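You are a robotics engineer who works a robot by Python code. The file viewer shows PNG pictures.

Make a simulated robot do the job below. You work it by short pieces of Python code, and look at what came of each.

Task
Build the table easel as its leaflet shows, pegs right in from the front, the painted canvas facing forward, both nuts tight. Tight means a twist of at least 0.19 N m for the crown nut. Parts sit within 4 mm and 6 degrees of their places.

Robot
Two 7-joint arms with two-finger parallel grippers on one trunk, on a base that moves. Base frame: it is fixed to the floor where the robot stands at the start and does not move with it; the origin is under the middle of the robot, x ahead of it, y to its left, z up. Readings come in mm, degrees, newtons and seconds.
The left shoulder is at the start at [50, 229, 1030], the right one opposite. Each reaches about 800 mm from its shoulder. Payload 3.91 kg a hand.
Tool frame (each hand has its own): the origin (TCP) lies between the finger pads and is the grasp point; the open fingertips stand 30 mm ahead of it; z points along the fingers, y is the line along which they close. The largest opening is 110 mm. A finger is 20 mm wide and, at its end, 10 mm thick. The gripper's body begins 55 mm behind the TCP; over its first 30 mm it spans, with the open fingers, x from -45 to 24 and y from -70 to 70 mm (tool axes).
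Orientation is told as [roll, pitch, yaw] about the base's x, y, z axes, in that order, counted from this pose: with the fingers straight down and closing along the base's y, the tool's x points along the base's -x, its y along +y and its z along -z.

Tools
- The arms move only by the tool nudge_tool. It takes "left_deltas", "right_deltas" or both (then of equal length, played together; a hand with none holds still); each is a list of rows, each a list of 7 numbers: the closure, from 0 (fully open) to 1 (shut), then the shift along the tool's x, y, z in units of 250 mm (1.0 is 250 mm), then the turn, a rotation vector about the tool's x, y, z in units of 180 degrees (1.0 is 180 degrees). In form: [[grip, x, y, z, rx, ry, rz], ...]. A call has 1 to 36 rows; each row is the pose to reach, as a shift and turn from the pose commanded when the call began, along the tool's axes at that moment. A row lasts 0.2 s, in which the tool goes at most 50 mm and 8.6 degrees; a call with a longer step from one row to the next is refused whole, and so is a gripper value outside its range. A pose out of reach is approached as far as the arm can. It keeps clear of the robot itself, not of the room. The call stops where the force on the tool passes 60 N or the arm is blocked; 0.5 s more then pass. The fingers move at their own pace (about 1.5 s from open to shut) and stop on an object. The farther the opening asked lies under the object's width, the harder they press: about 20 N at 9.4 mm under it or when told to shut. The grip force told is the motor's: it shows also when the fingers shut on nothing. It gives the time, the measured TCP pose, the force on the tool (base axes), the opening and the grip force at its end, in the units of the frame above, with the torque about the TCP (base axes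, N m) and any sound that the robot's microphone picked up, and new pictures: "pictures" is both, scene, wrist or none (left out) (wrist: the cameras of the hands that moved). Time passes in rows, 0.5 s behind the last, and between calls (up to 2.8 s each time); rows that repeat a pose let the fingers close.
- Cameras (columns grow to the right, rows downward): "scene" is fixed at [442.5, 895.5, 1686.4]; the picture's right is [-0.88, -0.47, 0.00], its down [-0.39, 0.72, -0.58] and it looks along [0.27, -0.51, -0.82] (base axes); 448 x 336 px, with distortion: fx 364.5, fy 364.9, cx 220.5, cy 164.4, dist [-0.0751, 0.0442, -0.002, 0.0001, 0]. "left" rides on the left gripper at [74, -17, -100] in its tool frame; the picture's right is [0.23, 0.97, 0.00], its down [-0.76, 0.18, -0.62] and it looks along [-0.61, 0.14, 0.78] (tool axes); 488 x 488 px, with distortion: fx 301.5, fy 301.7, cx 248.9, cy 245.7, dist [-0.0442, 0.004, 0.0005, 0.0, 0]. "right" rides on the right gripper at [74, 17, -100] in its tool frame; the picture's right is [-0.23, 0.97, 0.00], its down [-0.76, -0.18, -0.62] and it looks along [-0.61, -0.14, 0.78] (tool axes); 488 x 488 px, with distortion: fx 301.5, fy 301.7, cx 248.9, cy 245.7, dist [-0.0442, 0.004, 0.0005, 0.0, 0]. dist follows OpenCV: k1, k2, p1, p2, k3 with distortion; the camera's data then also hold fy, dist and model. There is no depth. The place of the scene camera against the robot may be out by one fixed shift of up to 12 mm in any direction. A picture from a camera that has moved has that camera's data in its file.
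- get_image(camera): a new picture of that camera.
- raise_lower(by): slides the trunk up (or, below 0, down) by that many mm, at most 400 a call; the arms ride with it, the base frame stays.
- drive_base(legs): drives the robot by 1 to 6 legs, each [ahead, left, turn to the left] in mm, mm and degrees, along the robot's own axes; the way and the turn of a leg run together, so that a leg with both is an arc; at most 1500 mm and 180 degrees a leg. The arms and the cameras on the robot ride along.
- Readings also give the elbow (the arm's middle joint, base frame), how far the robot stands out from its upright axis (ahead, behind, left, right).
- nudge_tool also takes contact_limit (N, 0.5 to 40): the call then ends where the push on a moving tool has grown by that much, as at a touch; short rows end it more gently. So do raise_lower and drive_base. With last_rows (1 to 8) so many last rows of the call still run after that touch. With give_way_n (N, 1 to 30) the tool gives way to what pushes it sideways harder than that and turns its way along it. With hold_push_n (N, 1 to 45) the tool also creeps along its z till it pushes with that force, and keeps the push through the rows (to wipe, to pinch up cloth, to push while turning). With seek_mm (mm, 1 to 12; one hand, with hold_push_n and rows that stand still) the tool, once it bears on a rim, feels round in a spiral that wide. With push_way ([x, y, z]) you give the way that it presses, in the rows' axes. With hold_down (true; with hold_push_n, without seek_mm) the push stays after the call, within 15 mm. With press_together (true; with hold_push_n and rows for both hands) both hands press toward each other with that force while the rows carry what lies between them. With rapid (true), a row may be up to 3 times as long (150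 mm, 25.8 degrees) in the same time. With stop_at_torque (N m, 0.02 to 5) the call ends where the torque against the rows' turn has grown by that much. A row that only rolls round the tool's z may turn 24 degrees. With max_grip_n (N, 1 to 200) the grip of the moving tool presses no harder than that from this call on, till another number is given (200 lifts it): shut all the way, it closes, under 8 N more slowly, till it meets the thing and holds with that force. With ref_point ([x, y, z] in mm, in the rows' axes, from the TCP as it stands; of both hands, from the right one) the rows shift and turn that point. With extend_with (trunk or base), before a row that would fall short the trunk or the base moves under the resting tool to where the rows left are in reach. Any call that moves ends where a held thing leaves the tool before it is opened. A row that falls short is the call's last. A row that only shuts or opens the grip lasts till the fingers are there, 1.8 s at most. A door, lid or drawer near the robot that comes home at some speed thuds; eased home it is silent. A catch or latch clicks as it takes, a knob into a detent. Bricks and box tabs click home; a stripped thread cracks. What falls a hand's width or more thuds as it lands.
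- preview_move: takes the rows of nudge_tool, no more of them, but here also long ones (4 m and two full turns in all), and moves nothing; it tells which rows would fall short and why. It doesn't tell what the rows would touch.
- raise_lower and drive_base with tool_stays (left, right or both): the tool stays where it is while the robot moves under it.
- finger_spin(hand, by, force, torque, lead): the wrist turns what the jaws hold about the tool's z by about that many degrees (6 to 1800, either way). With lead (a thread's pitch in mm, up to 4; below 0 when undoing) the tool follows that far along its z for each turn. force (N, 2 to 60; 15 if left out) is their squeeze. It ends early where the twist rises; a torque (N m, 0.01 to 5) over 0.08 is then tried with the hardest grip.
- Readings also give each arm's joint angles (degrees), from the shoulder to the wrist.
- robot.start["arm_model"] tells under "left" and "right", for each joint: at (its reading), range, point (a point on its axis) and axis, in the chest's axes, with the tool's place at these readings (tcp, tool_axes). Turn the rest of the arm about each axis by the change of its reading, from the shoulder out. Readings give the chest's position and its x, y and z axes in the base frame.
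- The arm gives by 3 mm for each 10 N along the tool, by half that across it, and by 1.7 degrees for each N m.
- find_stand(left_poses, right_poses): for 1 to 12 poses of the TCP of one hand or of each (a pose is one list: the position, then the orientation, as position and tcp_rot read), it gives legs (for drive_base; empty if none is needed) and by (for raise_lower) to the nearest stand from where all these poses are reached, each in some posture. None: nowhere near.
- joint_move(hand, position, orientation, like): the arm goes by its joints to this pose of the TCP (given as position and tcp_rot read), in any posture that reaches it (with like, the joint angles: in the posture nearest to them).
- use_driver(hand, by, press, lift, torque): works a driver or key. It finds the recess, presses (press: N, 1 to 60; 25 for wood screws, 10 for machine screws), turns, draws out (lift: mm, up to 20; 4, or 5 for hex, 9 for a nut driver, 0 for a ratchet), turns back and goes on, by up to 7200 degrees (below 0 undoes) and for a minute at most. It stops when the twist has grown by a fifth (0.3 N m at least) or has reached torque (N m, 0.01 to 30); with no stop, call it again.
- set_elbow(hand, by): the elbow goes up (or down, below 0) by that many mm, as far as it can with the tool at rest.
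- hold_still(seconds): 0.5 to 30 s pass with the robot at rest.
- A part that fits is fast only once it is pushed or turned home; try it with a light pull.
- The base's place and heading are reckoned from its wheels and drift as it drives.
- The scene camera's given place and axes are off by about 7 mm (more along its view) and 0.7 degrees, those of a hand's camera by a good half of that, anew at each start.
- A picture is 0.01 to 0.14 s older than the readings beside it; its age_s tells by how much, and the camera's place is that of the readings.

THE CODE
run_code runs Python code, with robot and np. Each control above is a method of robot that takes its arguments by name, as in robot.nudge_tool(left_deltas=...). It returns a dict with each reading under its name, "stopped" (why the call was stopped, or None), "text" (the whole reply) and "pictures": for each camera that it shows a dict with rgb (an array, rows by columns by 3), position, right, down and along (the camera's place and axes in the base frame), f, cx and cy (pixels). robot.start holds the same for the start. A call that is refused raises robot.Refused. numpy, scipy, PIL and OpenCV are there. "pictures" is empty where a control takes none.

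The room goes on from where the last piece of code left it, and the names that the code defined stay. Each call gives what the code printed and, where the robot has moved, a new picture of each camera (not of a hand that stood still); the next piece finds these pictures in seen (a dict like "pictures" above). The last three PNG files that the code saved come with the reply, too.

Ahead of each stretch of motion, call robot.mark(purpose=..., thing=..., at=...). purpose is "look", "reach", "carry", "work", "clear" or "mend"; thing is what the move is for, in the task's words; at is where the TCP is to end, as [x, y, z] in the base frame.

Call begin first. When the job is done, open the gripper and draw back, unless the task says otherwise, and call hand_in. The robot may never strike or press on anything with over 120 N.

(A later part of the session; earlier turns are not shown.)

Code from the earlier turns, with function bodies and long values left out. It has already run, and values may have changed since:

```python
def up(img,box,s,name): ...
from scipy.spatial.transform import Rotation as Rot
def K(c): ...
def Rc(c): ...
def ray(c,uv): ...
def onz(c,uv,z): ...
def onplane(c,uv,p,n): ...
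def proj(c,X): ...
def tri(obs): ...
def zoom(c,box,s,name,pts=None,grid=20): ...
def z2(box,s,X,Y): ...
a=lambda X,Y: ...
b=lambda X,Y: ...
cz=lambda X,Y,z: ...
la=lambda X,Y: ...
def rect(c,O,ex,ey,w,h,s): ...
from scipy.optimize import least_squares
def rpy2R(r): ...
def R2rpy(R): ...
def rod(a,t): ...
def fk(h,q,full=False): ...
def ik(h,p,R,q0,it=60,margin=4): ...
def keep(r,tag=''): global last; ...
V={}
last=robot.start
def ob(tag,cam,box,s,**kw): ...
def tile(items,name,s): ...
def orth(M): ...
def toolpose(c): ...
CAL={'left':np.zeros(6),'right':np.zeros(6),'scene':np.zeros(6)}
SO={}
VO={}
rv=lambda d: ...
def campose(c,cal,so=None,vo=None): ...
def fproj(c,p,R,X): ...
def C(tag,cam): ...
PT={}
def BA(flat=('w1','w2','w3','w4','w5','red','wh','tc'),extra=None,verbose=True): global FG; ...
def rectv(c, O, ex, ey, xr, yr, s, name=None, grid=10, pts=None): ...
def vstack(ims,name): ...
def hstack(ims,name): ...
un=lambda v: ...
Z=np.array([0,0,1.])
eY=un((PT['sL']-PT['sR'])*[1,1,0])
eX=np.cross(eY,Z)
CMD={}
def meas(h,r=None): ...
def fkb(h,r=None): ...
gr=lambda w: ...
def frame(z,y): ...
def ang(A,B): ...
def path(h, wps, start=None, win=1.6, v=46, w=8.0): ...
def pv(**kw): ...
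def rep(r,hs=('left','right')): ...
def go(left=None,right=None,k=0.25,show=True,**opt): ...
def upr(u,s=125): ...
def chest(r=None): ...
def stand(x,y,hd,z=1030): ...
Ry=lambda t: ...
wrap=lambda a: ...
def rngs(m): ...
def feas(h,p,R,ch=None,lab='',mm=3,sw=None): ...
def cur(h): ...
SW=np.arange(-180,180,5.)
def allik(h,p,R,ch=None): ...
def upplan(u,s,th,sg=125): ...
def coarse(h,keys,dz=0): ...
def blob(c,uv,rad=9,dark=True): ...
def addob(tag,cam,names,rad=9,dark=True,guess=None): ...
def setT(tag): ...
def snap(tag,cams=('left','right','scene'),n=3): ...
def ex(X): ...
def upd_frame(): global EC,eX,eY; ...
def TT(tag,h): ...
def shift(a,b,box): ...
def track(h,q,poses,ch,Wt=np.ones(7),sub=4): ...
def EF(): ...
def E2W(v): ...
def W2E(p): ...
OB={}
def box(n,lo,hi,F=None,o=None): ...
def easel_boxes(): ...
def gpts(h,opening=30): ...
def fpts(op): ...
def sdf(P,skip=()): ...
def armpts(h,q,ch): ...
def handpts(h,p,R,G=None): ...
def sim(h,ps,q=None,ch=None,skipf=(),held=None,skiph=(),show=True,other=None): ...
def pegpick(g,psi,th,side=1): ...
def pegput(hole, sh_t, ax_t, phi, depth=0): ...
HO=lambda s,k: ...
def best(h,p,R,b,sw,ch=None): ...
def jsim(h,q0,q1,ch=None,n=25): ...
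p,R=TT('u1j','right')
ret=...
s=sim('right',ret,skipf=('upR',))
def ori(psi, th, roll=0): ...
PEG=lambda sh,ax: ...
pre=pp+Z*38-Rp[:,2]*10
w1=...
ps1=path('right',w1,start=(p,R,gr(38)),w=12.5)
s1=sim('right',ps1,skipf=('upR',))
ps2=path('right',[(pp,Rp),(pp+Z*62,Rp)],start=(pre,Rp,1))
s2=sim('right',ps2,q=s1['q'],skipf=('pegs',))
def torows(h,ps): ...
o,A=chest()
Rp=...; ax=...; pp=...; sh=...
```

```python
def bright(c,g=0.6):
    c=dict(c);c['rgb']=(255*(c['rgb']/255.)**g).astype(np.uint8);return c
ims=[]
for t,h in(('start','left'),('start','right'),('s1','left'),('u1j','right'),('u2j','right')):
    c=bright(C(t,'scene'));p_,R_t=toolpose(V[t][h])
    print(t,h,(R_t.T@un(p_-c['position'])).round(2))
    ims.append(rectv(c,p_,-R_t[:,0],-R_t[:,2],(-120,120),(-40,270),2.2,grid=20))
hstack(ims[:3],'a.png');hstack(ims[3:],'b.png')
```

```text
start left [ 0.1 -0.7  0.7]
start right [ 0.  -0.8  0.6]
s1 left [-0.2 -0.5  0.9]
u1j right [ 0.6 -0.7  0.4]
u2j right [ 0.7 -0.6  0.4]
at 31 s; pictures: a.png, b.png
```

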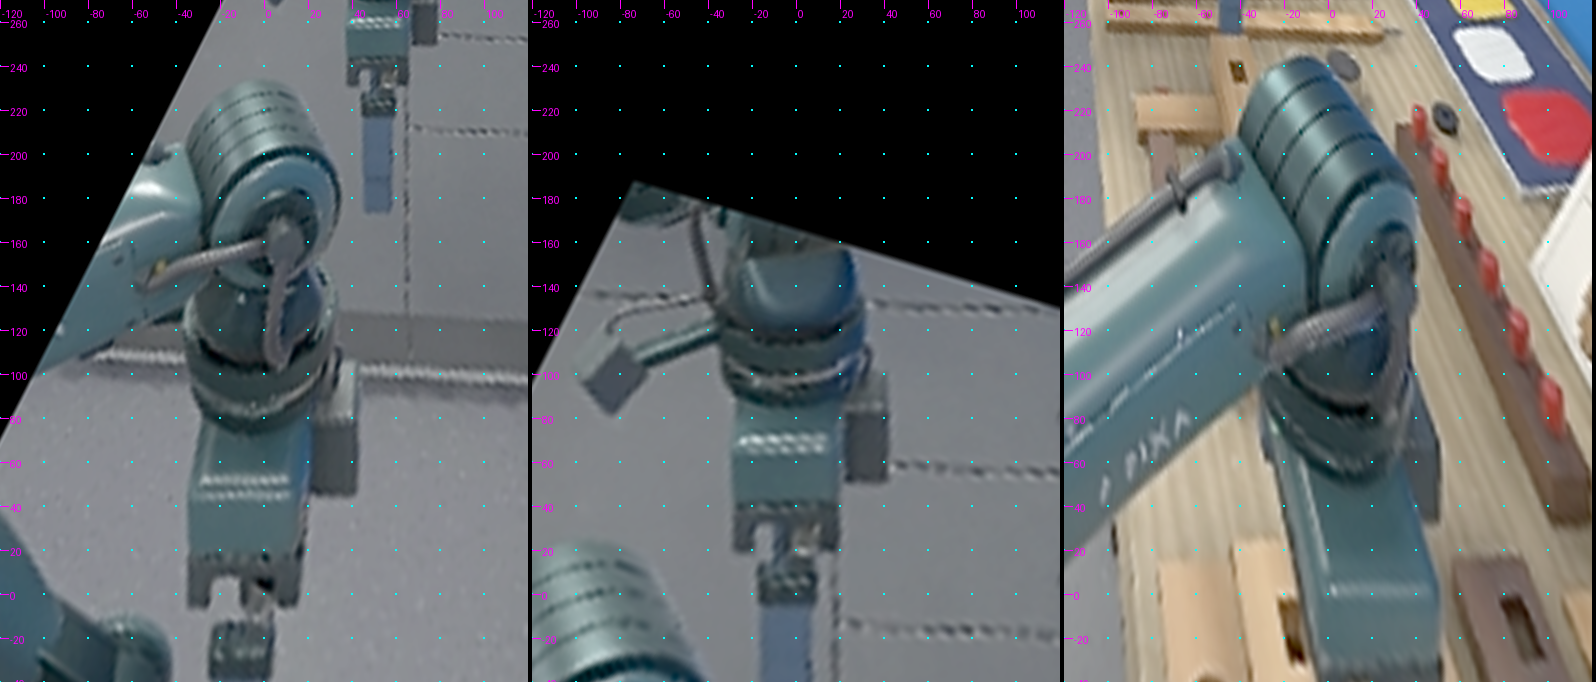

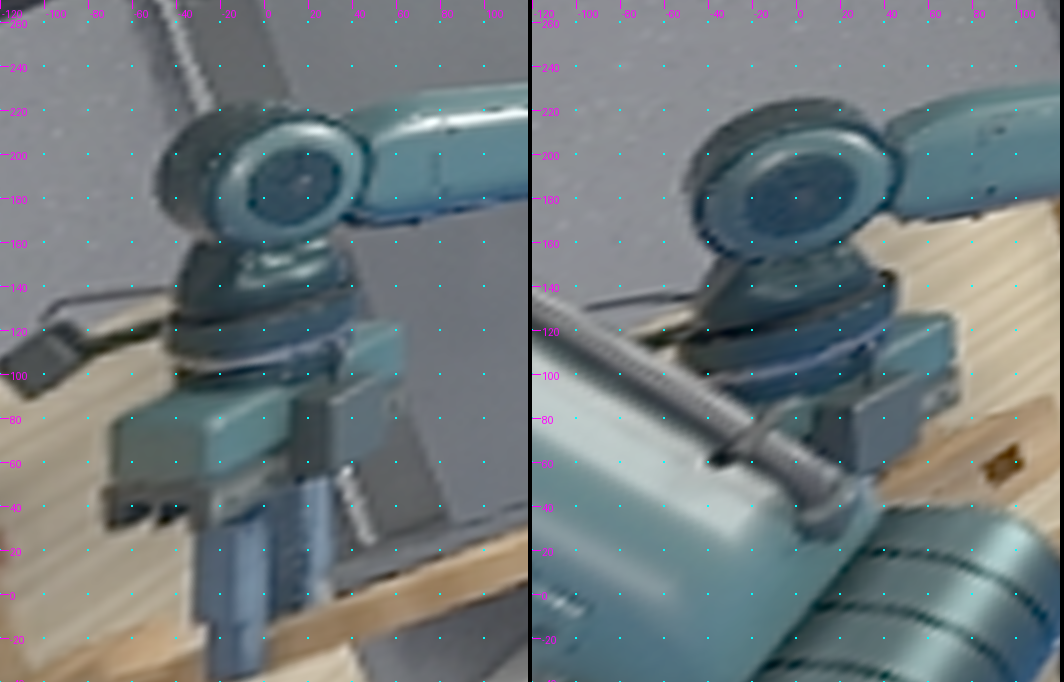

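```python
def gpts(h):
    sg=1 if h=='right' else -1;P=[]
    for x in(-24,0,24):
        for y in np.linspace(-70,70,11):
            for z in(-55,-75,-95): P.append((x,y,z,0))
    P+=[(-45,y,z,0) for y in(-24,0,24) for z in(-58,-80,-105)]
    P+=[(0,0,z,37) for z in(-115,-135,-155)]+[(0,0,-190,45),(82,18*sg,-108,19),(58,14*sg,-118,9),(42,10*sg,-124,9),(70,15*sg,-132,5)]
    return np.array(P,float)
def armpts(h,q,ch):
    o,A=ch;p,R,pts,axs=fk(h,q,True);S_,E_,W_=[o+A@pts[i] for i in(1,3,5)]
    return np.array([np.r_[S_+(E_-S_)*t,52] for t in np.linspace(.3,1,6)]+[np.r_[E_+(W_-E_)*t,46-12*t] for t in np.linspace(.1,.9,9)])
def fe(h,p,R,ch,lab,bs=(0,1),mm=3):
    s=allik(h,np.array(p,float),R,ch)
    if s is None: print('  ',lab,'OUT');return
    Q,mg,el=s;t='   %s q4=%d'%(lab,Q[0,0,3])
    for b in bs:
        m=(mg[b]>mm)&(SW>=-10);t+=' b%d%s'%(b,rngs(m))
        if m.any():
            i=np.argmax(np.where(m,-np.abs(SW-70),-999));t+=str(Q[b,i,4:].round().astype(int).tolist())
    print(t)
hd=np.degrees(np.arctan2(eX[1],eX[0]))
for dx,dz in((0,130),(0,200),(-50,80),(-50,130)):
    ch=(o+Z*dz+eX*dx,A);print('dx',dx,'dz',dz)
    for h,g,psi,s in(('right','g3',62,-1),('left','g4',-52,1)):
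        pp,Rp,sh,ax=pegpick(g,psi,48);fe(h,pp,Rp,ch,h+g)
        for k in(0,2):
            pu,Ru=pegput(HO(s,k),sh,ax,0,-60);fe(h,pu,Ru,ch,'put%d'%k)
    for yaw in(90,-90):
        R_=ori(hd+yaw,0)
        for lab,e in(('tray',(-43,314,45)),('dark',(110,314,40)),('top',(0,0,440)),('low',(0,0,130))): fe('left',E2W(e),R_,ch,lab+str(yaw),(1,))
```

```text
dx 0 dz 130
   rightg3 q4=55 b0[(-10, 140)][-96, 36, 151] b1[(-10, 120), (140, 140)][84, -36, -29]
   put0 q4=128 b0[(-10, 15), (120, 125)][-160, 82, 140] b1[(-10, 125)][2, -92, -84]
   put2 q4=139 b0[(-10, 5), (70, 145)][-161, 104, 90] b1[(-10, 145)][19, -104, -90]
   leftg4 q4=61 b0[(-10, 140)][-90, 40, 142] b1[(-10, 120), (140, 140)][90, -40, -38]
   put0 q4=127 b0[(-10, 20), (110, 125)][-159, 87, 134] b1[(-10, 125)][3, -95, -81]
   put2 q4=137 b0[(-10, 10), (70, 150)][-160, 107, 93] b1[(-10, 150)][20, -107, -87]
   tray90 q4=103 b1[(35, 125)][59, -90, 127]
   dark90 q4=57 b1[(-10, 135)][64, -84, 110]
   top90 q4=67 b1[(90, 155)][105, -111, 158]
   low90 q4=83 b1[(45, 150)][69, -96, 160]
   tray-90 q4=103 b1[(35, 125)][59, -90, -53]
   dark-90 q4=57 b1[(-10, 135)][64, -84, -70]
   top-90 q4=67 b1[(90, 155)][105, -111, -22]
   low-90 q4=83 b1[(45, 150)][69, -96, -20]
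dx 0 dz 200
   rightg3 q4=40 b0[(-10, 135)][-83, 31, 133] b1[(-10, 115), (135, 135)][97, -31, -47]
   put0 q4=117 b0[(-10, 30)][161, 75, 65] b1[(-10, 115)][-6, -83, -80]
   put2 q4=132 b0[(-10, 5), (100, 130)][-160, 88, 119] b1[(-10, 130)][8, -95, -88]
   leftg4 q4=48 b0[(-10, 140)][-81, 35, 127] b1[(-10, 110), (135, 140)][99, -35, -53]
   put0 q4=116 b0[(-10, 30)][160, 79, 69] b1[(-10, 115)][-4, -86, -77]
   put2 q4=130 b0[(-10, 10), (95, 135)][-159, 92, 117] b1[(-10, 135)][9, -98, -85]
   tray90 q4=94 b1[(-10, 130)][53, -82, 124]
   dark90 q4=44 b1[(-10, 140)][62, -75, 104]
   top90 q4=77 b1[(80, 160)][94, -110, 162]
   low90 q4=77 b1[(-5, -5), (5, 145)][64, -89, 157]
   tray-90 q4=94 b1[(-10, 130)][53, -82, -56]
   dark-90 q4=44 b1[(-10, 140)][62, -75, -76]
   top-90 q4=77 b1[(80, 160)][94, -110, -18]
   low-90 q4=77 b1[(-5, -5), (5, 145)][64, -89, -23]
dx -50 dz 80
   rightg3 q4=37 b0[(-10, 140)][-84, 42, 139] b1[(-10, 120)][96, -42, -41]
   put0 q4=128 b0[(-10, 0), (90, 135)][-160, 86, 104] b1[(-10, 135)][12, -92, -93]
   put2 q4=133 b0[(-10, 0), (55, 150)][-149, 103, 82] b1[(0, 5), (45, 150)][31, -103, -98]
   leftg4 q4=46 b0[(-10, 140)][-81, 46, 134] b1[(-10, 120)][99, -46, -46]
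   put0 q4=126 b0[(-10, 5), (85, 135)][-160, 90, 103] b1[(-10, 135)][13, -94, -90]
   put2 q4=132 b0[(-10, 0), (55, 155)][-150, 105, 85] b1[(-5, 0), (55, 155)][30, -105, -95]
   tray90 q4=95 b1[(45, 125)][65, -94, 125]
   dark90 q4=38 b1[(-10, 140)][67, -85, 101]
   top90 q4=37 b1[(105, 155)][114, -112, 137]
   low90 q4=70 b1[(45, 150)][72, -99, 151]
   tray-90 q4=95 b1[(45, 125)][65, -94, -55]
   dark-90 q4=38 b1[(-10, 140)][67, -85, -79]
   top-90 q4=37 b1[(105, 155)][114, -112, -43]
   low-90 q4=70 b1[(45, 150)][72, -99, -29]
dx -50 dz 130
   rightg3 q4=24 b0[(-10, 140)][-75, 40, 125] b1[(-10, 115)][105, -40, -55]
   put0 q4=121 b0[(-10, 0), (110, 130)][-161, 77, 124] b1[(-10, 130)][6, -85, -91]
   put2 q4=131 b0[(-10, -5), (65, 140)][-158, 97, 83] b1[(-5, 140)][22, -97, -97]
   leftg4 q4=37 b0[(-10, 140)][-76, 43, 124] b1[(-10, 115)][104, -43, -56]
   put0 q4=120 b0[(-10, 10), (105, 130)][-160, 81, 122] b1[(-10, 130)][6, -88, -88]
   put2 q4=129 b0[(-10, 0), (65, 145)][-158, 100, 86] b1[(-10, 145)][22, -100, -94]
   tray90 q4=91 b1[(25, 130)][61, -89, 123]
   dark90 q4=28 b1[(-10, 140)][67, -79, 97]
   top90 q4=50 b1[(90, 155)][101, -111, 145]
   low90 q4=68 b1[(30, 145)][69, -94, 150]
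   tray-90 q4=91 b1[(25, 130)][61, -89, -57]
   dark-90 q4=28 b1[(-10, 140)][67, -79, -83]
   top-90 q4=50 b1[(90, 155)][101, -111, -35]
   low-90 q4=68 b1[(30, 145)][69, -94, -30]
at 31 s; pictures: none, as the robot has not moved
```

```python
def jeval(h,q0,q1,ch,n=17):
    o,A=ch;w=[];P=[]
    for t in np.linspace(0,1,n):
        q=np.array(q0)+(np.array(q1)-q0)*t;p,R=fk(h,q);p=o+A@p;R=A@R;P.append(p)
        w.append(min(sdf(armpts(h,q,ch))[0],sdf(handpts(h,p,R))[0],sdf(handpts(h,p,R,fpts(36)))[0]))
    P=np.array(P);d=un(P[-1]-P[0]);dev=np.linalg.norm(np.cross(P-P[0],d),axis=1).max()
    return min(w),dev,np.linalg.norm(np.diff(P,axis=0),axis=1).sum(),min(P[0,2],P[-1,2])-P[:,2].min()
DZ=170;chU=(o+Z*DZ,A)
p,R=TT('u1j','right')
ret=path('right',[(p-R[:,2]*26+Z*4,ori(5,62),None,.6)],start=(p,R,gr(38)));s0=sim('right',ret,skipf=('upR',))
pa,Ra=ret[-1][0]+Z*DZ,ret[-1][1]
pp,Rp,sh,ax=pegpick('g1',60,46)
pre=pp+Z*50-Rp[:,2]*50
res=[]
for x in(760,820,870):
  for y in(-120,-50):
    for z in(960,1030):
      for psi,th in((10,45),(30,55),(10,65)):
        ps=path('right',[(pa-eY*60,Ra),((x,y,z),ori(psi,th))],start=(pa,Ra,gr(38)))
        s=sim('right',ps,q=s0['q'],ch=chU,show=False)
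        if s['err']>2: continue
        for sw in(60,90):
            q1=best('right',pre,Rp,1,sw,chU);e=jeval('right',s['q'],q1,chU)
            res.append((round(e[0]),np.round(e[1:]).tolist(),(x,y,z,psi,th,sw),s['q'].round().tolist(),s['hand'][0],round(s['mg'])))
res.sort(key=lambda t:t[1][1]-3*min(t[0],60))
for r_ in res[:10]: print(r_)
print(pre,best('right',pre,Rp,1,60,chU),best('right',pre,Rp,1,90,chU))
```

```text
right 4 rows err 0.0 margin 2 (j4 row 3) arm (156.1, 'upR', 13, 0) hand (60.1, 'upR', 102, 0) fing (66.6, 'beam', 19, 0) held None qend [110, 31, -113, 142, -146, 94, -64]
[875.4 154.3 924.8] [ 54.1  28.7 -56.4  75.3  74.3 -51.5 -25.2] [ 74.3  33.8 -91.1  75.3  96.4 -33.1 -23. ]
at 31 s; pictures: none, as the robot has not moved
```

```python
for w in([(pa-eY*60,Ra),((820,-50,1030),ori(10,45))],[(pa-eY*45+Z*5,ori(5,45)),((820,-50,1030),ori(10,45))],[(pa-eY*45+eX*5,ori(15,45)),((760,0,1060),ori(15,40)),((850,-30,1010),ori(10,55))]):
    ps=path('right',w,start=(pa,Ra,gr(38)));s=sim('right',ps,q=s0['q'],ch=chU)
    for x,e in s['tr']: print(x.round(),round(e),end=' ')
    print()
```

```text
right 8 rows err 15.9 margin 2 (j4 row 0) arm (166.2, 'upR', 14, 1) hand (42.3, 'upR', 30, 3) fing (10.6, 'upR', 10, 1) held None qend [81, 67, -85, 114, -129, 56, -127]
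[ 108.   34. -111.  142. -148.   94.  -67.] 5 [  98.   44. -102.  142. -152.   93.  -79.] 16 [  81.   55.  -85.  142. -155.   88.  -94.] 10 [  79.   62.  -84.  139. -151.   78. -100.] 0 [  79.   66.  -84.  132. -145.   69. -108.] 0 [  80.   67.  -85.  124. -138.   62. -116.] 0 [  80.   67.  -85.  116. -132.   57. -124.] 0 [  81.   67.  -85.  114. -129.   56. -127.] 0 
right 9 rows err 0.5 margin 2 (j4 row 0) arm (161.4, 'upR', 14, 4) hand (28.0, 'upR', 30, 4) fing (11.1, 'upR', 10, 2) held None qend [109, 64, -119, 114, -128, 47, -117]
[ 111.   33. -112.  142. -144.   92.  -66.] 0 [ 113.   38. -110.  142. -136.   87.  -71.] 0 [ 115.   45. -109.  140. -128.   81.  -79.] 0 [ 114.   51. -111.  137. -127.   76.  -87.] 0 [ 113.   56. -114.  133. -130.   69.  -95.] 0 [ 111.   60. -116.  128. -131.   62. -102.] 0 [ 110.   63. -118.  122. -130.   55. -109.] 0 [ 109.   64. -119.  116. -129.   49. -115.] 0 [ 109.   64. -119.  114. -128.   47. -117.] 0 
right 9 rows err 1.5 margin 2 (j4 row 0) arm (170.3, 'upR', 14, 6) hand (38.5, 'upR', 30, 4) fing (11.7, 'upR', 10, 2) held None qend [98, 60, -115, 110, -151, 42, -101]
[ 110.   34. -112.  142. -145.   91.  -67.] 1 [ 111.   42. -110.  142. -138.   82.  -77.] 1 [ 114.   49. -110.  140. -130.   73.  -89.] 0 [ 114.   56. -112.  137. -125.   67. -100.] 0 [ 114.   61. -114.  131. -123.   61. -110.] 0 [ 112.   63. -116.  125. -124.   56. -115.] 0 [ 106.   62. -117.  119. -134.   49. -111.] 0 [ 100.   61. -116.  113. -146.   44. -104.] 0 [  98.   60. -115.  110. -151.   42. -101.] 0
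at 31 s; pictures: none, as the robot has not moved
```

```python
ret=path('right',[(p-R[:,2]*18+Z*4,ori(5,62),None,.6),(p-eX*34+Z*14,ori(5,50))],start=(p,R,gr(38)));s0=sim('right',ret,skipf=())
pa,Ra=ret[-1][0]+Z*DZ,ret[-1][1]
res=[]
for x in(780,840,900):
  for y in(-100,-20):
    for z in(960,1030):
      for psi,th in((10,45),(30,55),(20,65)):
        ps=path('right',[(pa-eY*50+eX*8,ori(5,40)),((x,y,z),ori(psi,th))],start=(pa,Ra,gr(38)))
        s=sim('right',ps,q=s0['q'],ch=chU,show=False)
        if s['err']>2: continue
        for sw in(60,90):
            q1=best('right',pre,Rp,1,sw,chU);e=jeval('right',s['q'],q1,chU)
            res.append((round(e[0]),np.round(e[1:]).tolist(),(x,y,z,psi,th,sw),s['q'].round().tolist(),s['hand'][0],round(s['mg'])))
res.sort(key=lambda t:t[1][1]-3*min(t[0],60))
for r_ in res[:12]: print(r_)
```

```text
right 5 rows err 0.0 margin 3 (j4 row 2) arm (155.6, 'upR', 13, 0) hand (59.4, 'upR', 102, 0) fing (7.5, 'upR', 9, 0) held None qend [113, 34, -107, 140, -129, 88, -70]
(36, [89.0, 296.0, 0.0], (900, -20, 960, 30, 55, 90), [97.0, 52.0, -125.0, 89.0, -134.0, 9.0, -126.0], 14.4, 4)
(36, [89.0, 316.0, 0.0], (900, -20, 1030, 30, 55, 90), [105.0, 55.0, -123.0, 93.0, -107.0, 17.0, -150.0], 14.7, 4)
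(36, [79.0, 320.0, 0.0], (900, -20, 960, 20, 65, 90), [58.0, 56.0, -76.0, 94.0, -162.0, 25.0, -120.0], 12.9, 2)
(36, [94.0, 324.0, 0.0], (840, -20, 960, 30, 55, 90), [95.0, 62.0, -121.0, 104.0, -150.0, 17.0, -116.0], 27.6, 4)
(36, [59.0, 342.0, 8.0], (780, -100, 960, 20, 65, 90), [4.0, 73.0, -25.0, 116.0, -160.0, 22.0, -129.0], 54.7, 3)
(36, [84.0, 344.0, 1.0], (900, -100, 960, 20, 65, 90), [69.0, 64.0, -91.0, 90.0, -161.0, 12.0, -114.0], 30.9, 2)
(36, [76.0, 346.0, 3.0], (840, -100, 960, 20, 65, 90), [45.0, 72.0, -66.0, 104.0, -162.0, 18.0, -120.0], 44.3, 2)
(36, [101.0, 349.0, 0.0], (840, -20, 1030, 30, 55, 90), [106.0, 64.0, -121.0, 108.0, -125.0, 22.0, -136.0], 27.8, 4)
(36, [82.0, 349.0, 0.0], (900, -20, 1030, 20, 65, 90), [94.0, 58.0, -112.0, 99.0, -161.0, 25.0, -100.0], 13.5, 3)
(36, [91.0, 350.0, 0.0], (780, -20, 960, 30, 55, 90), [94.0, 70.0, -121.0, 117.0, -160.0, 23.0, -110.0], 46.6, 4)
(36, [108.0, 361.0, 0.0], (840, -100, 960, 30, 55, 90), [108.0, 67.0, -137.0, 99.0, -122.0, 4.0, -144.0], 45.7, 4)
(36, [90.0, 369.0, 0.0], (900, -100, 1030, 20, 65, 90), [97.0, 66.0, -116.0, 95.0, -150.0, 13.0, -114.0], 30.3, 4)
at 31 s; pictures: none, as the robot has not moved
```

```python
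CMD['right']=(p-Z*4,R@rv([0,0,0]))
robot.mark(purpose='clear',thing='second upright',at=ret[-1][0].tolist())
r=go(right=[(p,R,gr(38))],show=False,k=.5)
r=go(right=path('right',[(p-R[:,2]*20+Z*4,ori(5,62),None,.6),(p-eX*35+Z*14,ori(5,50))]))
v=snap('u1r',('right','scene'))
robot.mark(purpose='reach',thing='first peg',at=pp.tolist())
c0=chest()[0]
r=keep(robot.raise_lower(by=170))
for h in CMD: CMD[h]=(CMD[h][0]+Z*170,CMD[h][1])
rep(r)
v=snap('up')
```

```text
t 33.0 stopped: None
right p [666.7 129.3 925.5] rpy [  0.4 -49.7   4.8] | -cmd [-0.2  0.6  2.3] [0.23, 0.32, 0.11] fk-cmd [0.3 0.1 1.8] 
   F [0.2, -0.5, 0.1] T [0.0, 0.03, -0.02] open 37.7 gf 0.1 q [112.8, 33.9, -106.2, 139.9, -128.2, 87.8, -70.2] elb [587.4, -165.5, 1127.7]
   right joints allow a turn about the tool's z of: [270.0, -140.0]
   chest position: [257.1, 193.4, 1029.5]
t 35.6 stopped: None
left p [ 600.   595.  1267.3] rpy [-0.1  0.   4.7] | -cmd [ 0.3 -0.5  1.9] [-0.07, -0.01, -0.02] fk-cmd [1.6 0.4 0.4] 
   F [-0.5, -0.1, -0.6] T [0.01, 0.01, -0.01] open 110.0 gf 0.1 q [-9.1, 127.0, 29.2, 95.9, 128.9, -100.5, 22.5] elb [316.2, 671.7, 1389.1]
right p [ 667.3  130.  1093.7] rpy [  0.4 -49.7   4.8] | -cmd [ 0.4  1.2 -0. ] [0.17, 0.22, 0.09] fk-cmd [-0.   1.5  0.1] 
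   F [0.5, 0.3, 0.2] T [-0.01, -0.02, -0.01] open 37.7 gf 0.1 q [113.0, 33.6, -106.5, 140.0, -128.3, 87.6, -69.8] elb [585.4, -165.1, 1298.8]
   chest position: [257.7, 193.7, 1199.0]
at 36 s; pictures: scene, right, left
```

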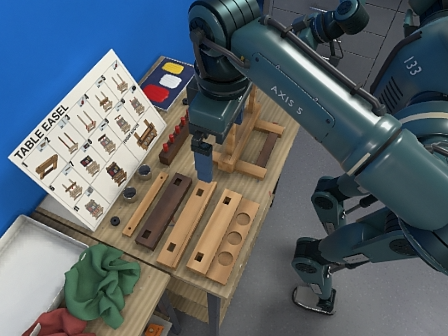

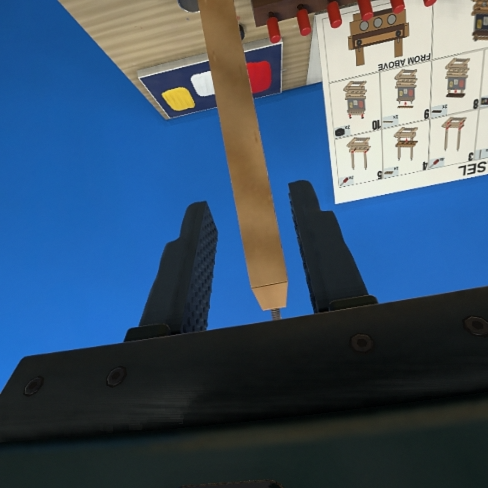

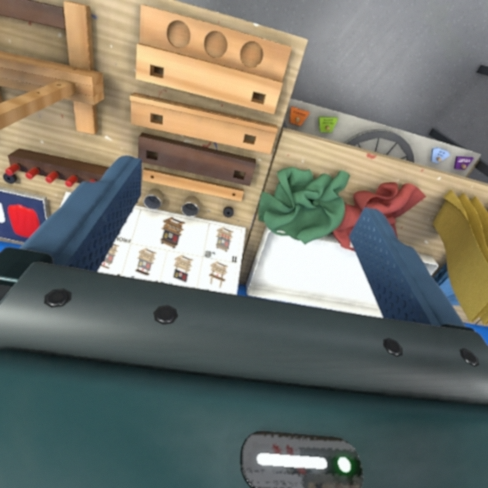

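```python
def jclear(h,q0,q1,names,n=21):
    o,A=chest();out=[]
    skip=[k for k in OB if k not in names]
    for t in np.linspace(0,1,n):
        q=np.array(q0)+(np.array(q1)-q0)*t;p,R=fk(h,q);p=o+A@p;R=A@R
        out.append(min(sdf(armpts(h,q,(o,A)),skip)[0],sdf(handpts(h,p,R),skip)[0],sdf(handpts(h,p,R,fpts(36)),skip)[0]))
    return np.round(out[::2])
pa,Ra=CMD['right']
pp,Rp,sh,ax=pegpick('g1',60,46);pre=pp+Z*55-Rp[:,2]*55
ps=path('right',[(pa-eY*55,ori(5,42)),(pa-eY*135+eX*25-Z*20,ori(12,45)),((840,-90,985),ori(30,55),gr(30))])
s=sim('right',ps);pv(right=ps)
q1=best('right',pre,Rp,1,80);print(pre,q1,jeval('right',s['q'],q1,chest()))
print(jclear('right',s['q'],q1,('upR','upL','beam')),jclear('right',s['q'],q1,[k for k in OB if k not in('upR','upL','beam')]))
```

```text
right 9 rows err 0.0 margin 2 (j4 row 2) arm (175.8, 'upR', 14, 0) hand (63.8, 'upR', 105, 1) fing (24.3, 'upR', 9, 0) held None qend [108, 69, -132, 102, -110, 10, -156]
9 rows: every row is in reach
[873.6 151.2 933.3] [ 67.7  34.5 -78.8  77.2  87.8 -40.1 -21.4] (35.5, np.float64(122.18806042314584), np.float64(380.6375553487128), np.float64(0.0))
[174. 150. 128. 108. 129. 120. 120. 112.  95.  65.  36.] [201. 211. 219. 228. 224. 231. 223. 194. 147.  99.  78.]
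at 36 s; pictures: scene
```

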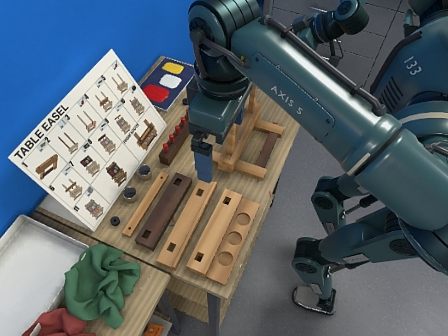

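```python
r=go(right=ps)
pp,Rp,sh,ax=pegpick('g1',70,46);pre=pp+Z*45-Rp[:,2]*35
q1=best('right',pre,Rp,1,75);q0=last['right_joint angles'];print(pre,q1,jeval('right',q0,q1,chest()))
cl_=jclear('right',q0,q1,('upR','upL','beam'));print(cl_,jclear('right',q0,q1,[k for k in OB if k not in('upR','upL','beam')]))
assert cl_.min()>45
r=keep(robot.joint_move(hand='right',position=pre.tolist(),orientation=R2rpy(Rp).tolist(),like=q1.tolist()))
CMD['right']=(pre,Rp);rep(r,('right',))
v=snap('g1h',('right','scene'))
c=C('g1h','right');zoom(c,(60,0,420,340),3,'a.png',pts=proj(c,[PT[n] for n in('g1','g2','g3','g4','g5','g6')]))
```

```text
t 37.8 stopped: None
right p [841.3 -88.3 986.9] rpy [  0.6 -54.7  29.6] | -cmd [1.3 1.7 1.9] [0.15, 0.43, 0.09] fk-cmd [0.9 2.1 0.2] 
   F [0.2, 0.1, -0.2] T [0.01, 0.01, -0.03] open 30.1 gf 0.1 q [106.6, 68.8, -130.4, 101.1, -108.1, 10.4, -158.0] elb [472.5, -303.4, 1222.3]
   right joints allow a turn about the tool's z of: [340.0, -40.0]
   chest position: [256.9, 193.9, 1199.8]
[887.1 160.7 909.4] [ 64.9  27.4 -73.8  62.3 100.4 -46.7 -46.8] (51.4, np.float64(150.4335560857412), np.float64(454.7483908054004), np.float64(0.0))
[173. 153. 131. 117. 144. 153. 139. 125. 112.  89.  59.] [201. 216. 229. 236. 220. 199. 192. 190. 132.  80.  51.]
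t 43.0 stopped: None
right p [887.1 160.6 908.8] rpy [  0.1 -46.1  69.8] | -cmd [ 0.  -0.1 -0.6] [0.12, 0.03, -0.13] fk-cmd [-0.9  1.1  0.2] 
   F [0.8, 0.0, -0.1] T [0.0, 0.0, -0.01] open 30.1 gf 0.1 q [65.3, 27.6, -74.8, 62.7, 100.8, -46.0, -46.3] elb [595.3, -136.4, 1082.6]
   chest position: [256.2, 194.7, 1199.6]
at 43 s; pictures: scene, right, a.png
```

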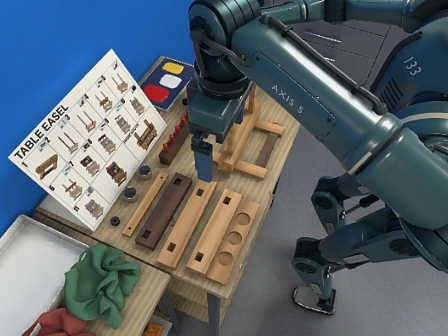

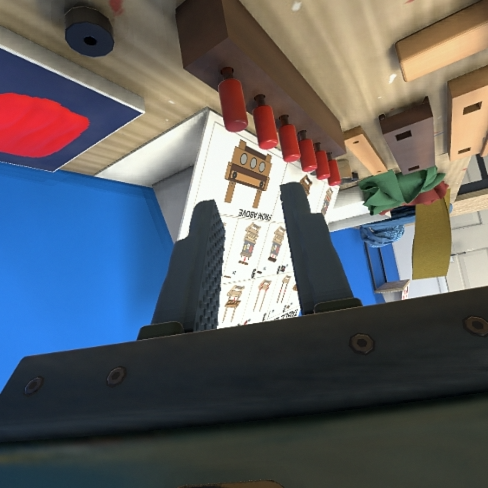

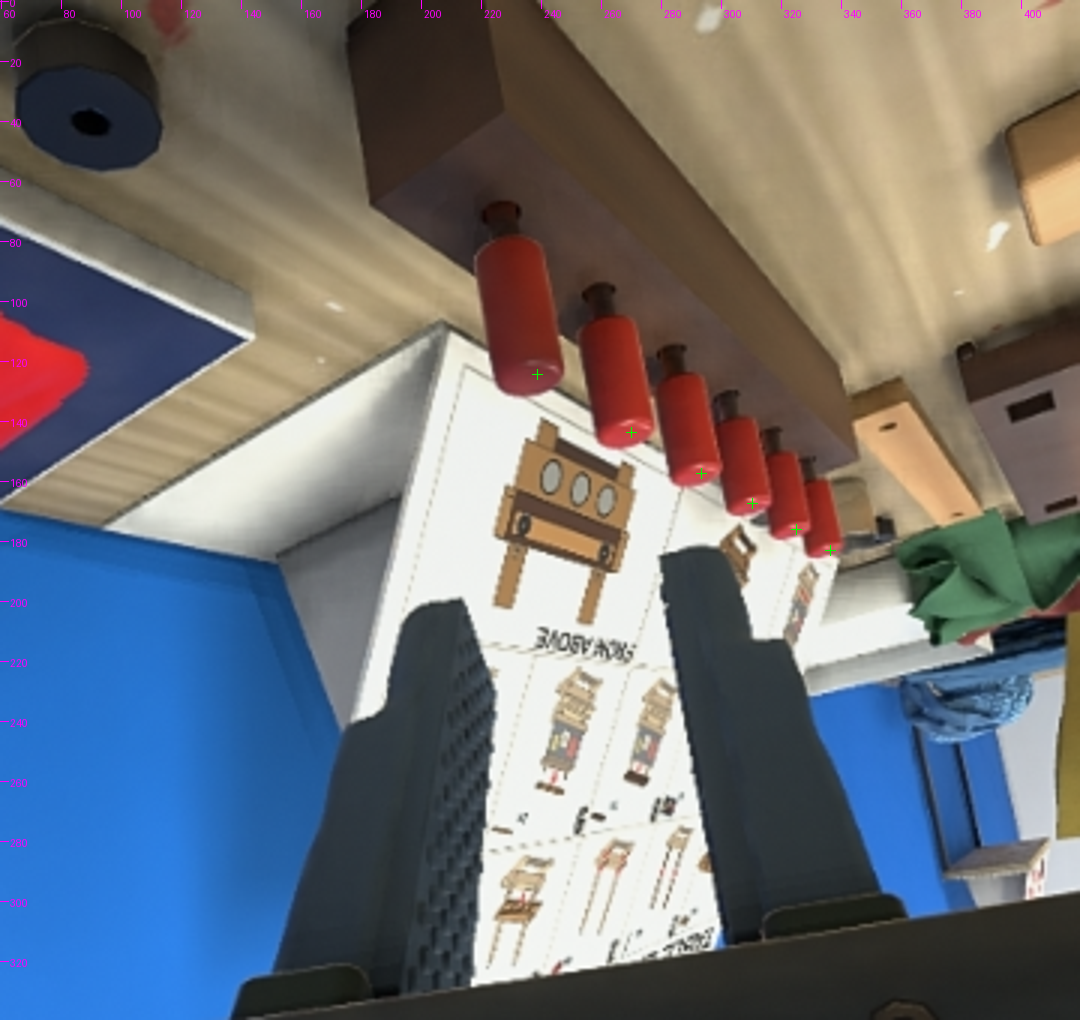

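```python
zoom(V['g1h']['right'],(205,55,355,195),7,'a.png',grid=10,pts=proj(c,[PT[n] for n in('g1','g2','g3','g4','g5','g6')]))
print({n:proj(c,PT[n])[0] for n in('nut1','w4','w5','dk1','dk2','cr2','lfc','lfn')})
zoom(V['g1h']['right'],(340,50,440,190),7,'b.png',grid=10,pts=proj(c,[PT[n] for n in('w4','dk1','dk2','cr2')]))
```

```text
{'nut1': array([90.2, 36.7]), 'w4': array([392.8,  77.2]), 'w5': array([296.3,   4.3]), 'dk1': array([404.5, 135.4]), 'dk2': array([415.5, 168.6]), 'cr2': array([379.1, 170.7]), 'lfc': array([263.1, 166.3]), 'lfn': array([262.4, 183.5])}
at 43 s; pictures: a.png, b.png
```

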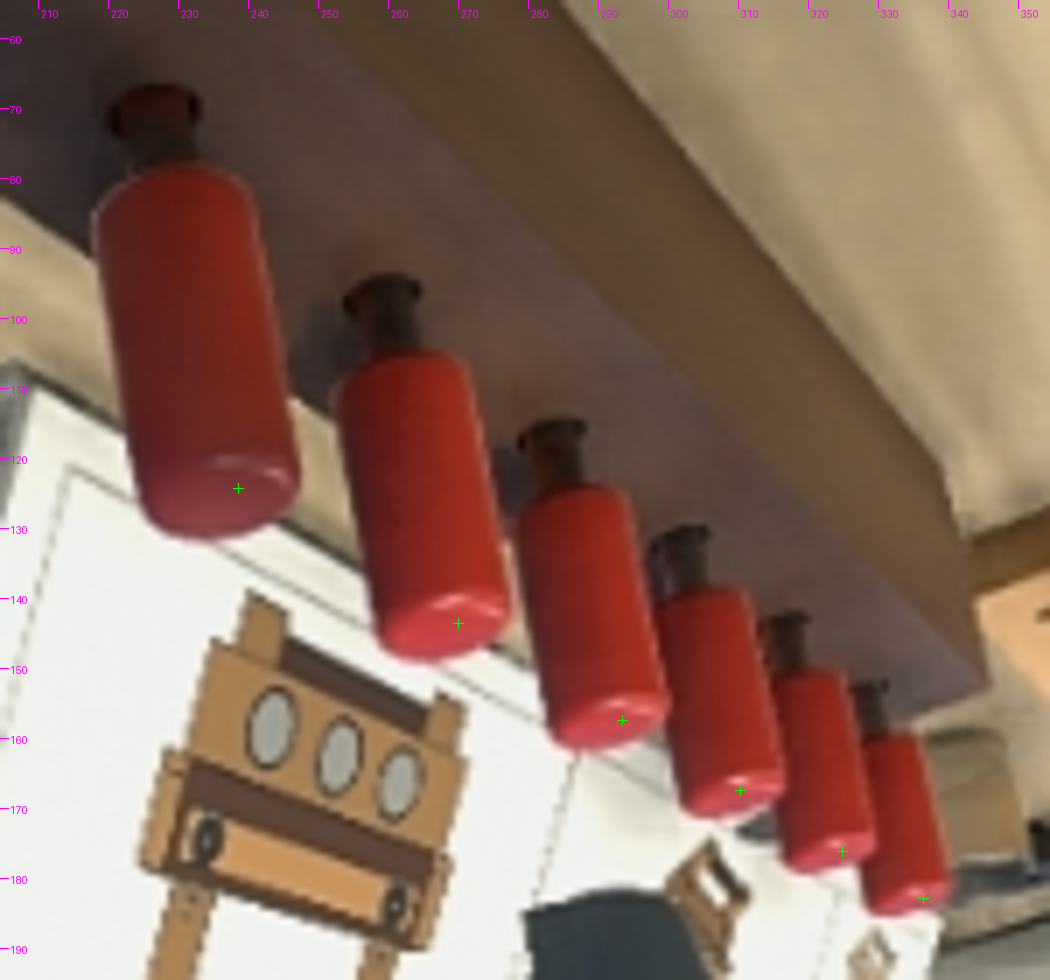

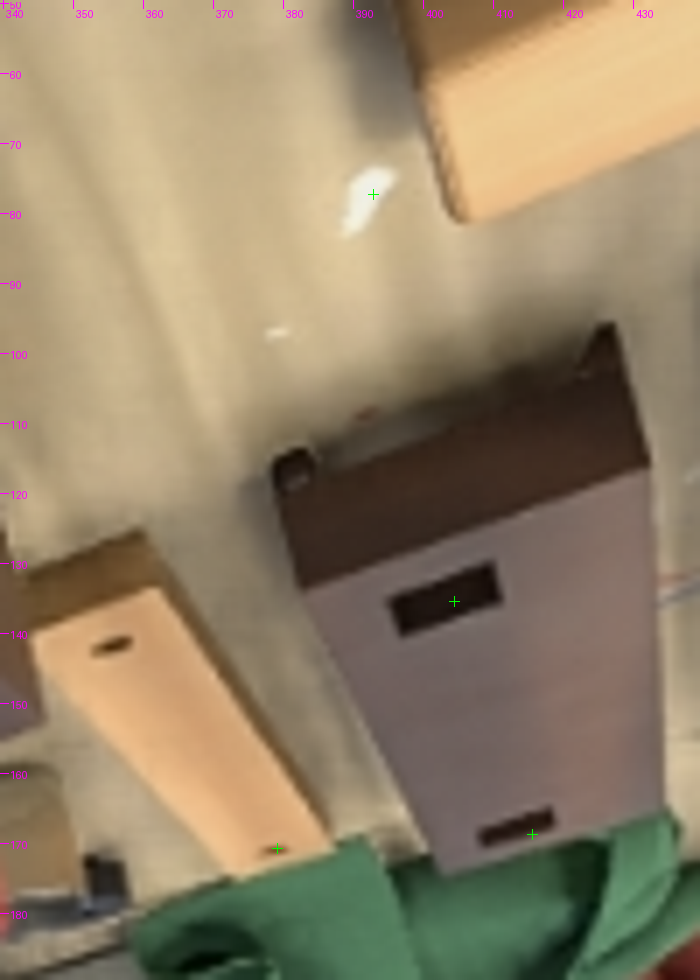

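```python
ob('g1h','right',(205,55),7,g1=(219,495),g2=(444,627),g3=(610,720),g4=(732,794),g5=(827,852),g6=(907,899),lfc=(399,782),lfn=(397,908))
ob('g1h','right',(340,50),7,w4=(368,197),dk1=(446,599),dk2=(517,828),cr1=(112,646),cr2=(274,851))
ob('g1h','right',(60,0),3,nut1=(91,122),w5=(708,18))
BA(extra=ex);ZT=np.mean([PT[n][2] for n in('w1','w2','w3','w4','w5')]);print('\nZT',ZT);upd_frame()
print(VO[('g1h','right')])
```

```text
('g1h', 'right') rms 0.13 []
('s1', 'left') rms 0.11 []
('s1', 'right') rms 0.11 []
('start', 'left') rms 0.16 []
('start', 'right') rms 0.10 []
('start', 'scene') rms 0.18 [('tc', [-0.0, -0.9])]
('u1h', 'right') rms 0.11 []
('u2g', 'right') rms 0.02 []
('u2h', 'right') rms 0.05 []
('u2i', 'right') rms 0.10 []
('u2j', 'right') rms 0.19 []
('u2o', 'right') rms 0.15 []
left fing [-0.2  0.1 -0.  -0.4  0.1  0.2 -0.   0. ]
right fing [ 0.2 -0.1  0.2  0.5 -0.5 -0.2  0.2 -0. ]
left [-0.08, -2.98, -2.39, 0.01, -0.02, -0.14]
right [1.84, -1.36, 3.22, -0.53, 0.01, 0.01]
scene [3.2, 6.35, -6.08, 0.05, 0.9, -0.61]
fg [-0.3  0.9 -0.2] so {0: array([-0.3, -3.1, -0.2])}
u1h1 [627.2 -31.6 775.6]; u1h2 [682.  -27.7 775.7]; u1h3 [736.9 -24.  775.7]; u2h1 [619.1   9.3 775.6]; u2h2 [673.6  16.6 775.7]; u2h3 [728.1  23.9 775.8]; sR [728.  134.8 825. ]; pR [706.7 132.4 800.1]; w1 [824.3  59.8 759.8]; tc [585.3 -65.3 759.6]; tray1 [654.2 443.6 787.5]; tray2 [641.5 623.1 788. ]; led1 [736.4 452.7 779.9]; led2 [719.6 631.9 779.9]; rec1 [591.3 467.3 773. ]; rec2 [586.5 529.  773.8]; red [559.6 349.  759.8]; wh [540.5 584.8 759.7]; pL [690.3 311.5 800.4]; w2 [644.2 356.6 759.6]; w3 [672.4 403.  759.7]; blue [608.7 327.9 760.9]; sL [711.8 314.  824.6]; dk1 [808.5 454.3 784.3]; dk2 [795.9 633.8 784.1]; cr1 [863.5 458.  771.3]; cr2 [851.  637.4 771.5]; w4 [810.5 358.5 759.7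]; w5 [859.5 225.  759.7]; nut1 [961.6 153.1 773.8]; nut2 [900.7 638.  771.1]; g1 [901.8 197.8 834.7]; g2 [899.3 235.8 834.8]; g3 [896.3 273.7 834.7]; g5 [891.5 349.7 834.4]; g6 [888.5 387.5 834.5]; lfc [968.6 382.9 789.5]; lfn [977.6 392.8 807.1]; g4 [893.9 311.5 834.5]; 
ZT 759.6912914802066
[-0.4  0.1 -0.   0.   0.   0. ]
at 43 s; pictures: none, as the robot has not moved
```

```python
easel_boxes()
def pegpick(g,psi,th,side=1):
    R=ori(psi,th);sh=np.r_[PT[g][:2],ZT+50.0];p=sh+Z*2.5-R@np.array([10,0,30.])
    return p,R,R.T@(sh-p),R.T@(-Z)
from scipy.spatial.transform import Slerp
def mid(Ra,Rb,t): return Slerp([0,1],Rot.from_matrix(np.array([Ra,Rb])))([t]).as_matrix()[0]
def carry(h,pp,Rp,pu,Ru,stop=True):
    s=-1 if h=='right' else 1;e=W2E(pp);z=max(e[2]+80,W2E(pu)[2]+25)
    return [(pp+Z*20,Rp,1,.5),(pp+Z*56,Rp,1,.6),(E2W([150,s*(170 if s<0 else 195),z+10]),mid(Rp,Ru,.15)),(E2W([30,s*225,z+15]),mid(Rp,Ru,.45)),(E2W([-85,s*175,z-10]),mid(Rp,Ru,.8)),(pu+Z*22-eX*14,Ru),(pu-eX*12,Ru,1,.45),(pu,Ru,1,.25)]
pp,Rp,sh,ax=pegpick('g1',70,46)
CMD['right']=TT('g1h','right')
ps=path('right',[(pp+Z*14-Rp[:,2]*8,Rp,gr(28),.7),(pp,Rp,gr(28),.3)])+[(pp,Rp,1.)]
s1=sim('right',ps,skipf=('pegs',))
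pu,Ru=pegput(HO(-1,0),sh,ax,0,-60)
ps3=path('right',carry('right',pp,Rp,pu,Ru),start=(pp,Rp,1));s3=sim('right',ps3,q=s1['q'],skipf=('pegs',),held=PEG(sh,ax),skiph=('pegs','rack','table'))
for x,e in s3['tr'][::3]: print(x.round(),end='')
print();pv(right=ps+ps3)
r=go(right=ps)
v=snap('g1g',('right',))
c=C('g1g','right');zoom(c,(150,40,340,300),4,'a.png',pts=proj(c,[PT['g1']-Z*z for z in(0,25,35)]+[PT['g2']]))
```

```text
right 6 rows err 0.0 margin 40 (j2 row 5) arm (77.8, 'upR', 12, 4) hand (48.8, 'cupA', 112, 4) fing (13.0, 'rack', 18, 4) held None qend [60, 17, -73, 45, 104, -44, -60]
right 23 rows err 0.0 margin 8 (j4 row 16) arm (78.7, 'upR', 13, 0) hand (45.5, 'upR', 0, 13) fing (6.1, 'footR', 0, 21) held (7.0, 'beam', 2, 22) qend [56, 33, -113, 123, -1, -87, -71]
[ 61.  18. -73.  47. 104. -44. -58.][ 67.  28. -75.  61. 101. -50. -55.][ 70.  44. -78.  78.  94. -56. -66.][ 71.  57. -83. 101.  80. -56. -70.][ 71.  61. -88. 119.  58. -60. -68.][ 68.  59. -95. 134.  34. -71. -68.][  60.   41. -108.  132.    7.  -87.  -69.][  56.   33. -114.  123.   -1.  -88.  -71.]
29 rows: every row is in reach
t 45.0 stopped: None
right p [897.6 181.2 841. ] rpy [  0.1 -46.1  70.3] | -cmd [ 0.8 -2.8  0.8] [0.12, 0.03, 0.37] fk-cmd [ 0.4 -0.7  1.3] 
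   F [-0.3, -0.1, 1.0] T [0.0, -0.01, 0.0] open 12.8 gf 19.5 q [60.7, 16.9, -73.1, 44.5, 105.4, -44.3, -60.9] elb [595.7, -81.1, 1056.4]
   right joints allow a turn about the tool's z of: [240.0, -110.0]
   chest position: [256.1, 194.7, 1199.8]
at 45 s; pictures: scene, right, a.png
```

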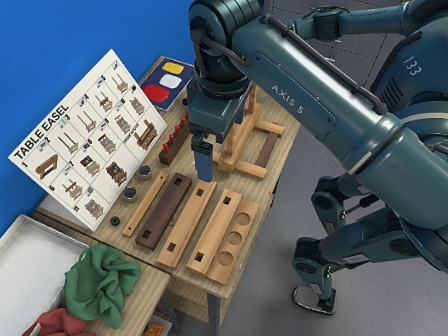

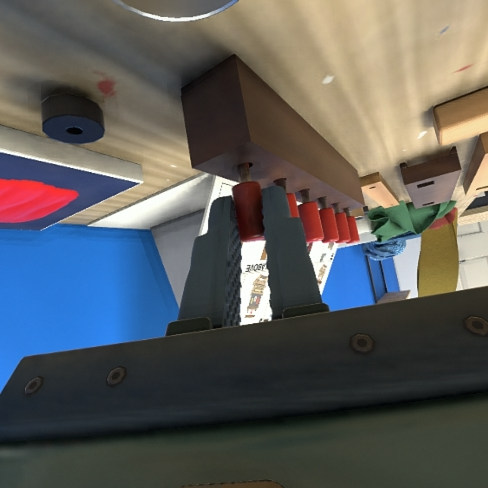

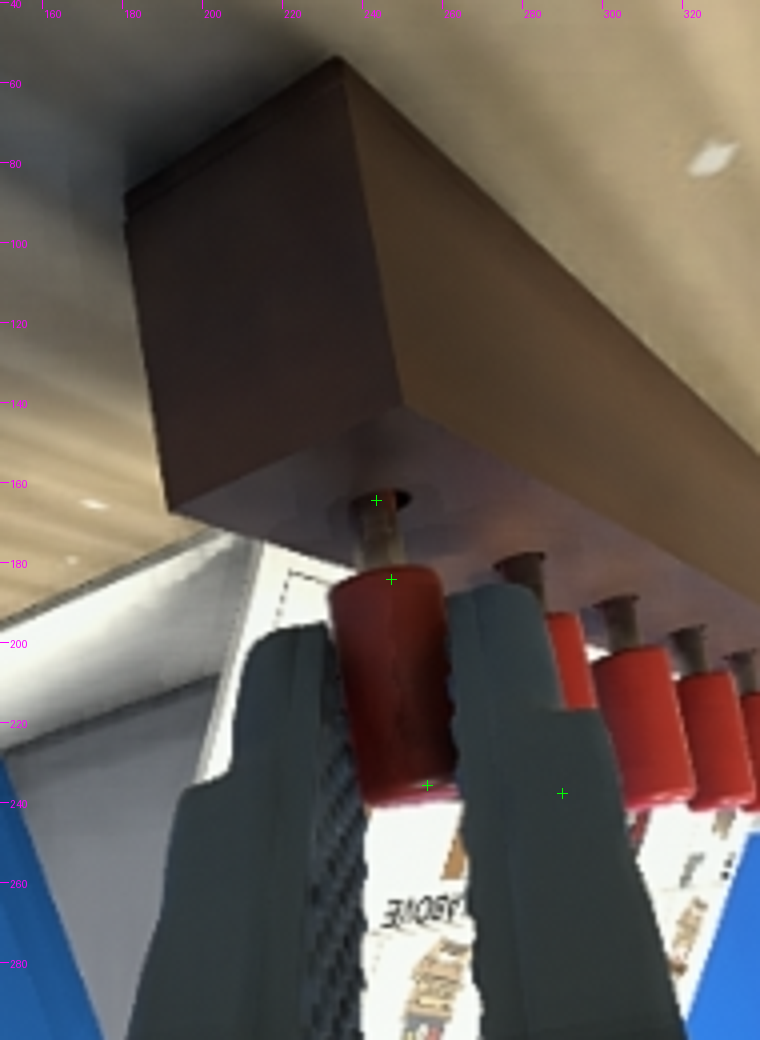

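```python
def pnp(tag,h,obs,sp=0.8,sr=0.1,px=0.5):
    c=V[tag][h];X=np.array([o[0] for o in obs]);U=np.array([o[1] for o in obs])
    def f(x):
        p,R=campose(c,CAL[h],SO.get(c['stand']),x);return np.r_[(fproj(c,p,R,X)-U).ravel()/px,x[:3]/sp,x[3:]/sr]
    s=least_squares(f,np.zeros(6),loss='soft_l1',f_scale=2);VO[(tag,h)]=s.x
    print('pnp',s.x.round(2).tolist(),'res',(s.fun[:-6]*px).round(1).tolist())
c=C('g1g','right');obs=[]
for n,rad,dk in(('nut1',11,True),('w5',10,False),('w4',8,False),('dk1',10,True),('cr1',5,True)):
    g=proj(c,PT[n])[0];b=blob(c,g,rad,dk);print(n,g,np.array(b));obs.append((PT[n],b))
pnp('g1g','right',obs)
pT,RT=TT('g1g','right');sh=RT.T@(np.r_[PT['g1'][:2],ZT+50]-pT);ax=RT.T@(-Z);print(pT,pp,sh,ax.round(3));sh[1]=0
pu,Ru=pegput(HO(-1,0),sh,ax,0,-62)
ps3=path('right',carry('right',pp,Rp,pu,Ru))
robot.mark(purpose='carry',thing='first peg',at=(pu+eX*62).tolist())
r=go(right=ps3)
v=snap('g1o',('right','scene'))
c=C('g1o','right');pT,RT=TT('g1o','right')
zoom(c,(130,0,340,260),4,'a.png',pts=proj(c,[HO(-1,0),HO(-1,1)]+[pT+RT@(sh+ax*t) for t in(0,40,45,50)]))
```

```text
nut1 [ 74.5 129.8] [ 74.  130.6]
w5 [326.7  78.7] [328.  79.]
w4 [421.8 133.9] [418.7 135. ]
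dk1 [425.7 183.7] [423.  177.7]
cr1 [372.3 187. ] [371.2 182.8]
pnp [-0.36, -0.81, 0.05, 0.45, 0.02, 0.2] res [0.3, -0.1, -2.3, -0.2, 1.3, -2.1, 0.9, 4.5, -0.4, 2.8]
[897.1 181.5 841. ] [896.8 184.  840.2] [11.1  0.9 33.8] [ 0.7 -0.   0.7]
t 50.1 stopped: None
right p [615.4 123.1 816.9] rpy [  -0.2   43.4 -175. ] | -cmd [ 2.2 -1.3  0.3] [-0.07, 0.1, 0.17] fk-cmd [ 1.2 -1.8 -0.4] 
   F [-0.3, 0.8, 1.0] T [-0.01, 0.02, 0.01] open 12.8 gf 20.0 q [57.4, 32.8, -113.7, 123.5, 0.4, -87.9, -70.5] elb [561.4, -166.8, 1044.2]
   right joints allow a turn about the tool's z of: [250.0, -140.0]
   chest position: [256.1, 192.9, 1197.5]
at 50 s; pictures: scene, right, a.png
```

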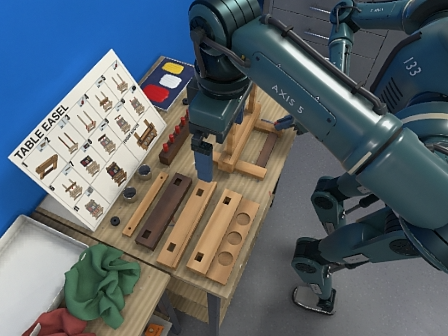

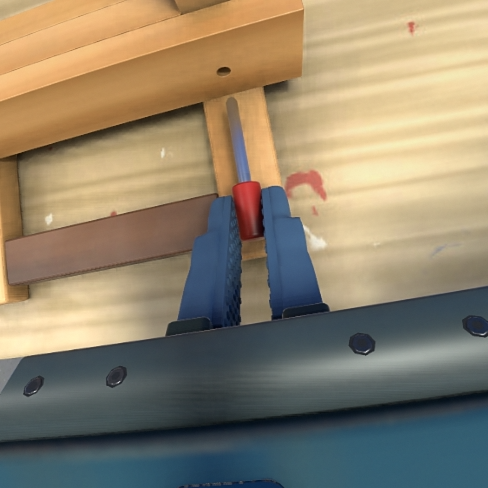

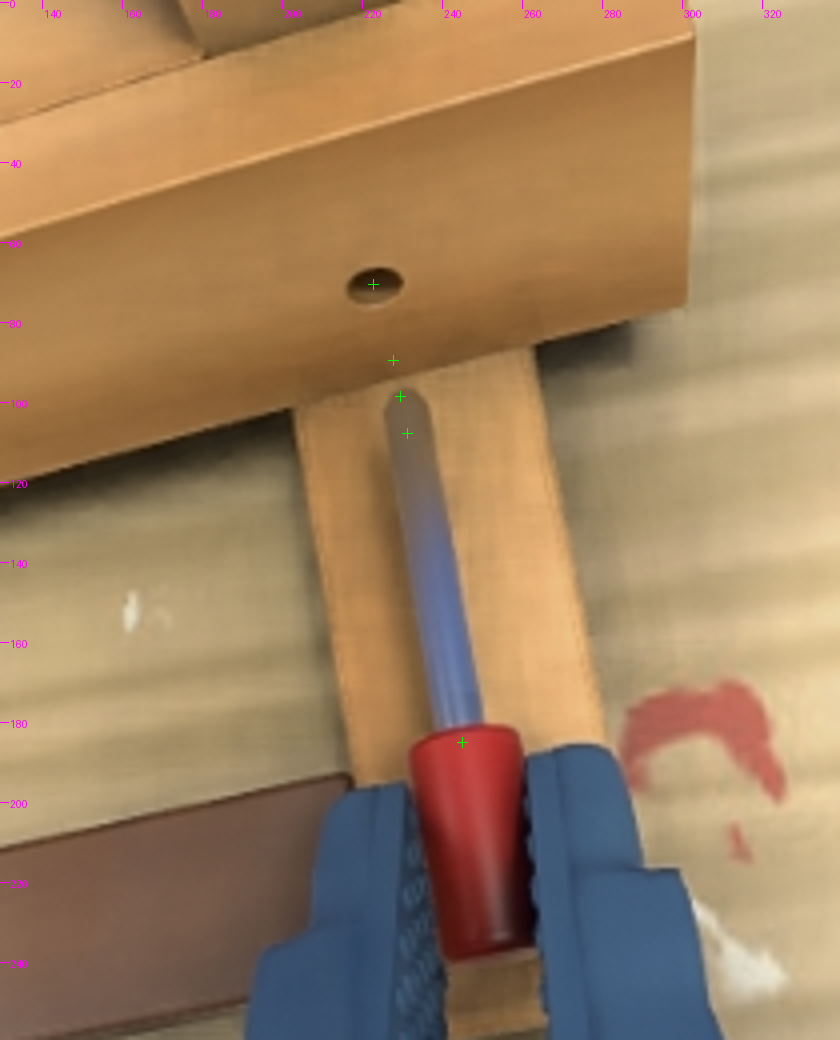

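```python
VO.pop(('g1g','right'))
c=C('g1g','right')
zoom(c,(280,110,450,255),7,'a.png',grid=10,pts=proj(c,[PT[n] for n in('w4','dk1','dk2','cr1','cr2','g3','g4','g5','g6')]))
c=C('g1o','right');pT,RT=TT('g1o','right')
rectv(c,pT+RT@sh,RT[:,1],RT@ax,(-15,15),(-30,55),11,'b.png',grid=5)
```

```text
at 50 s; pictures: a.png, b.png
```

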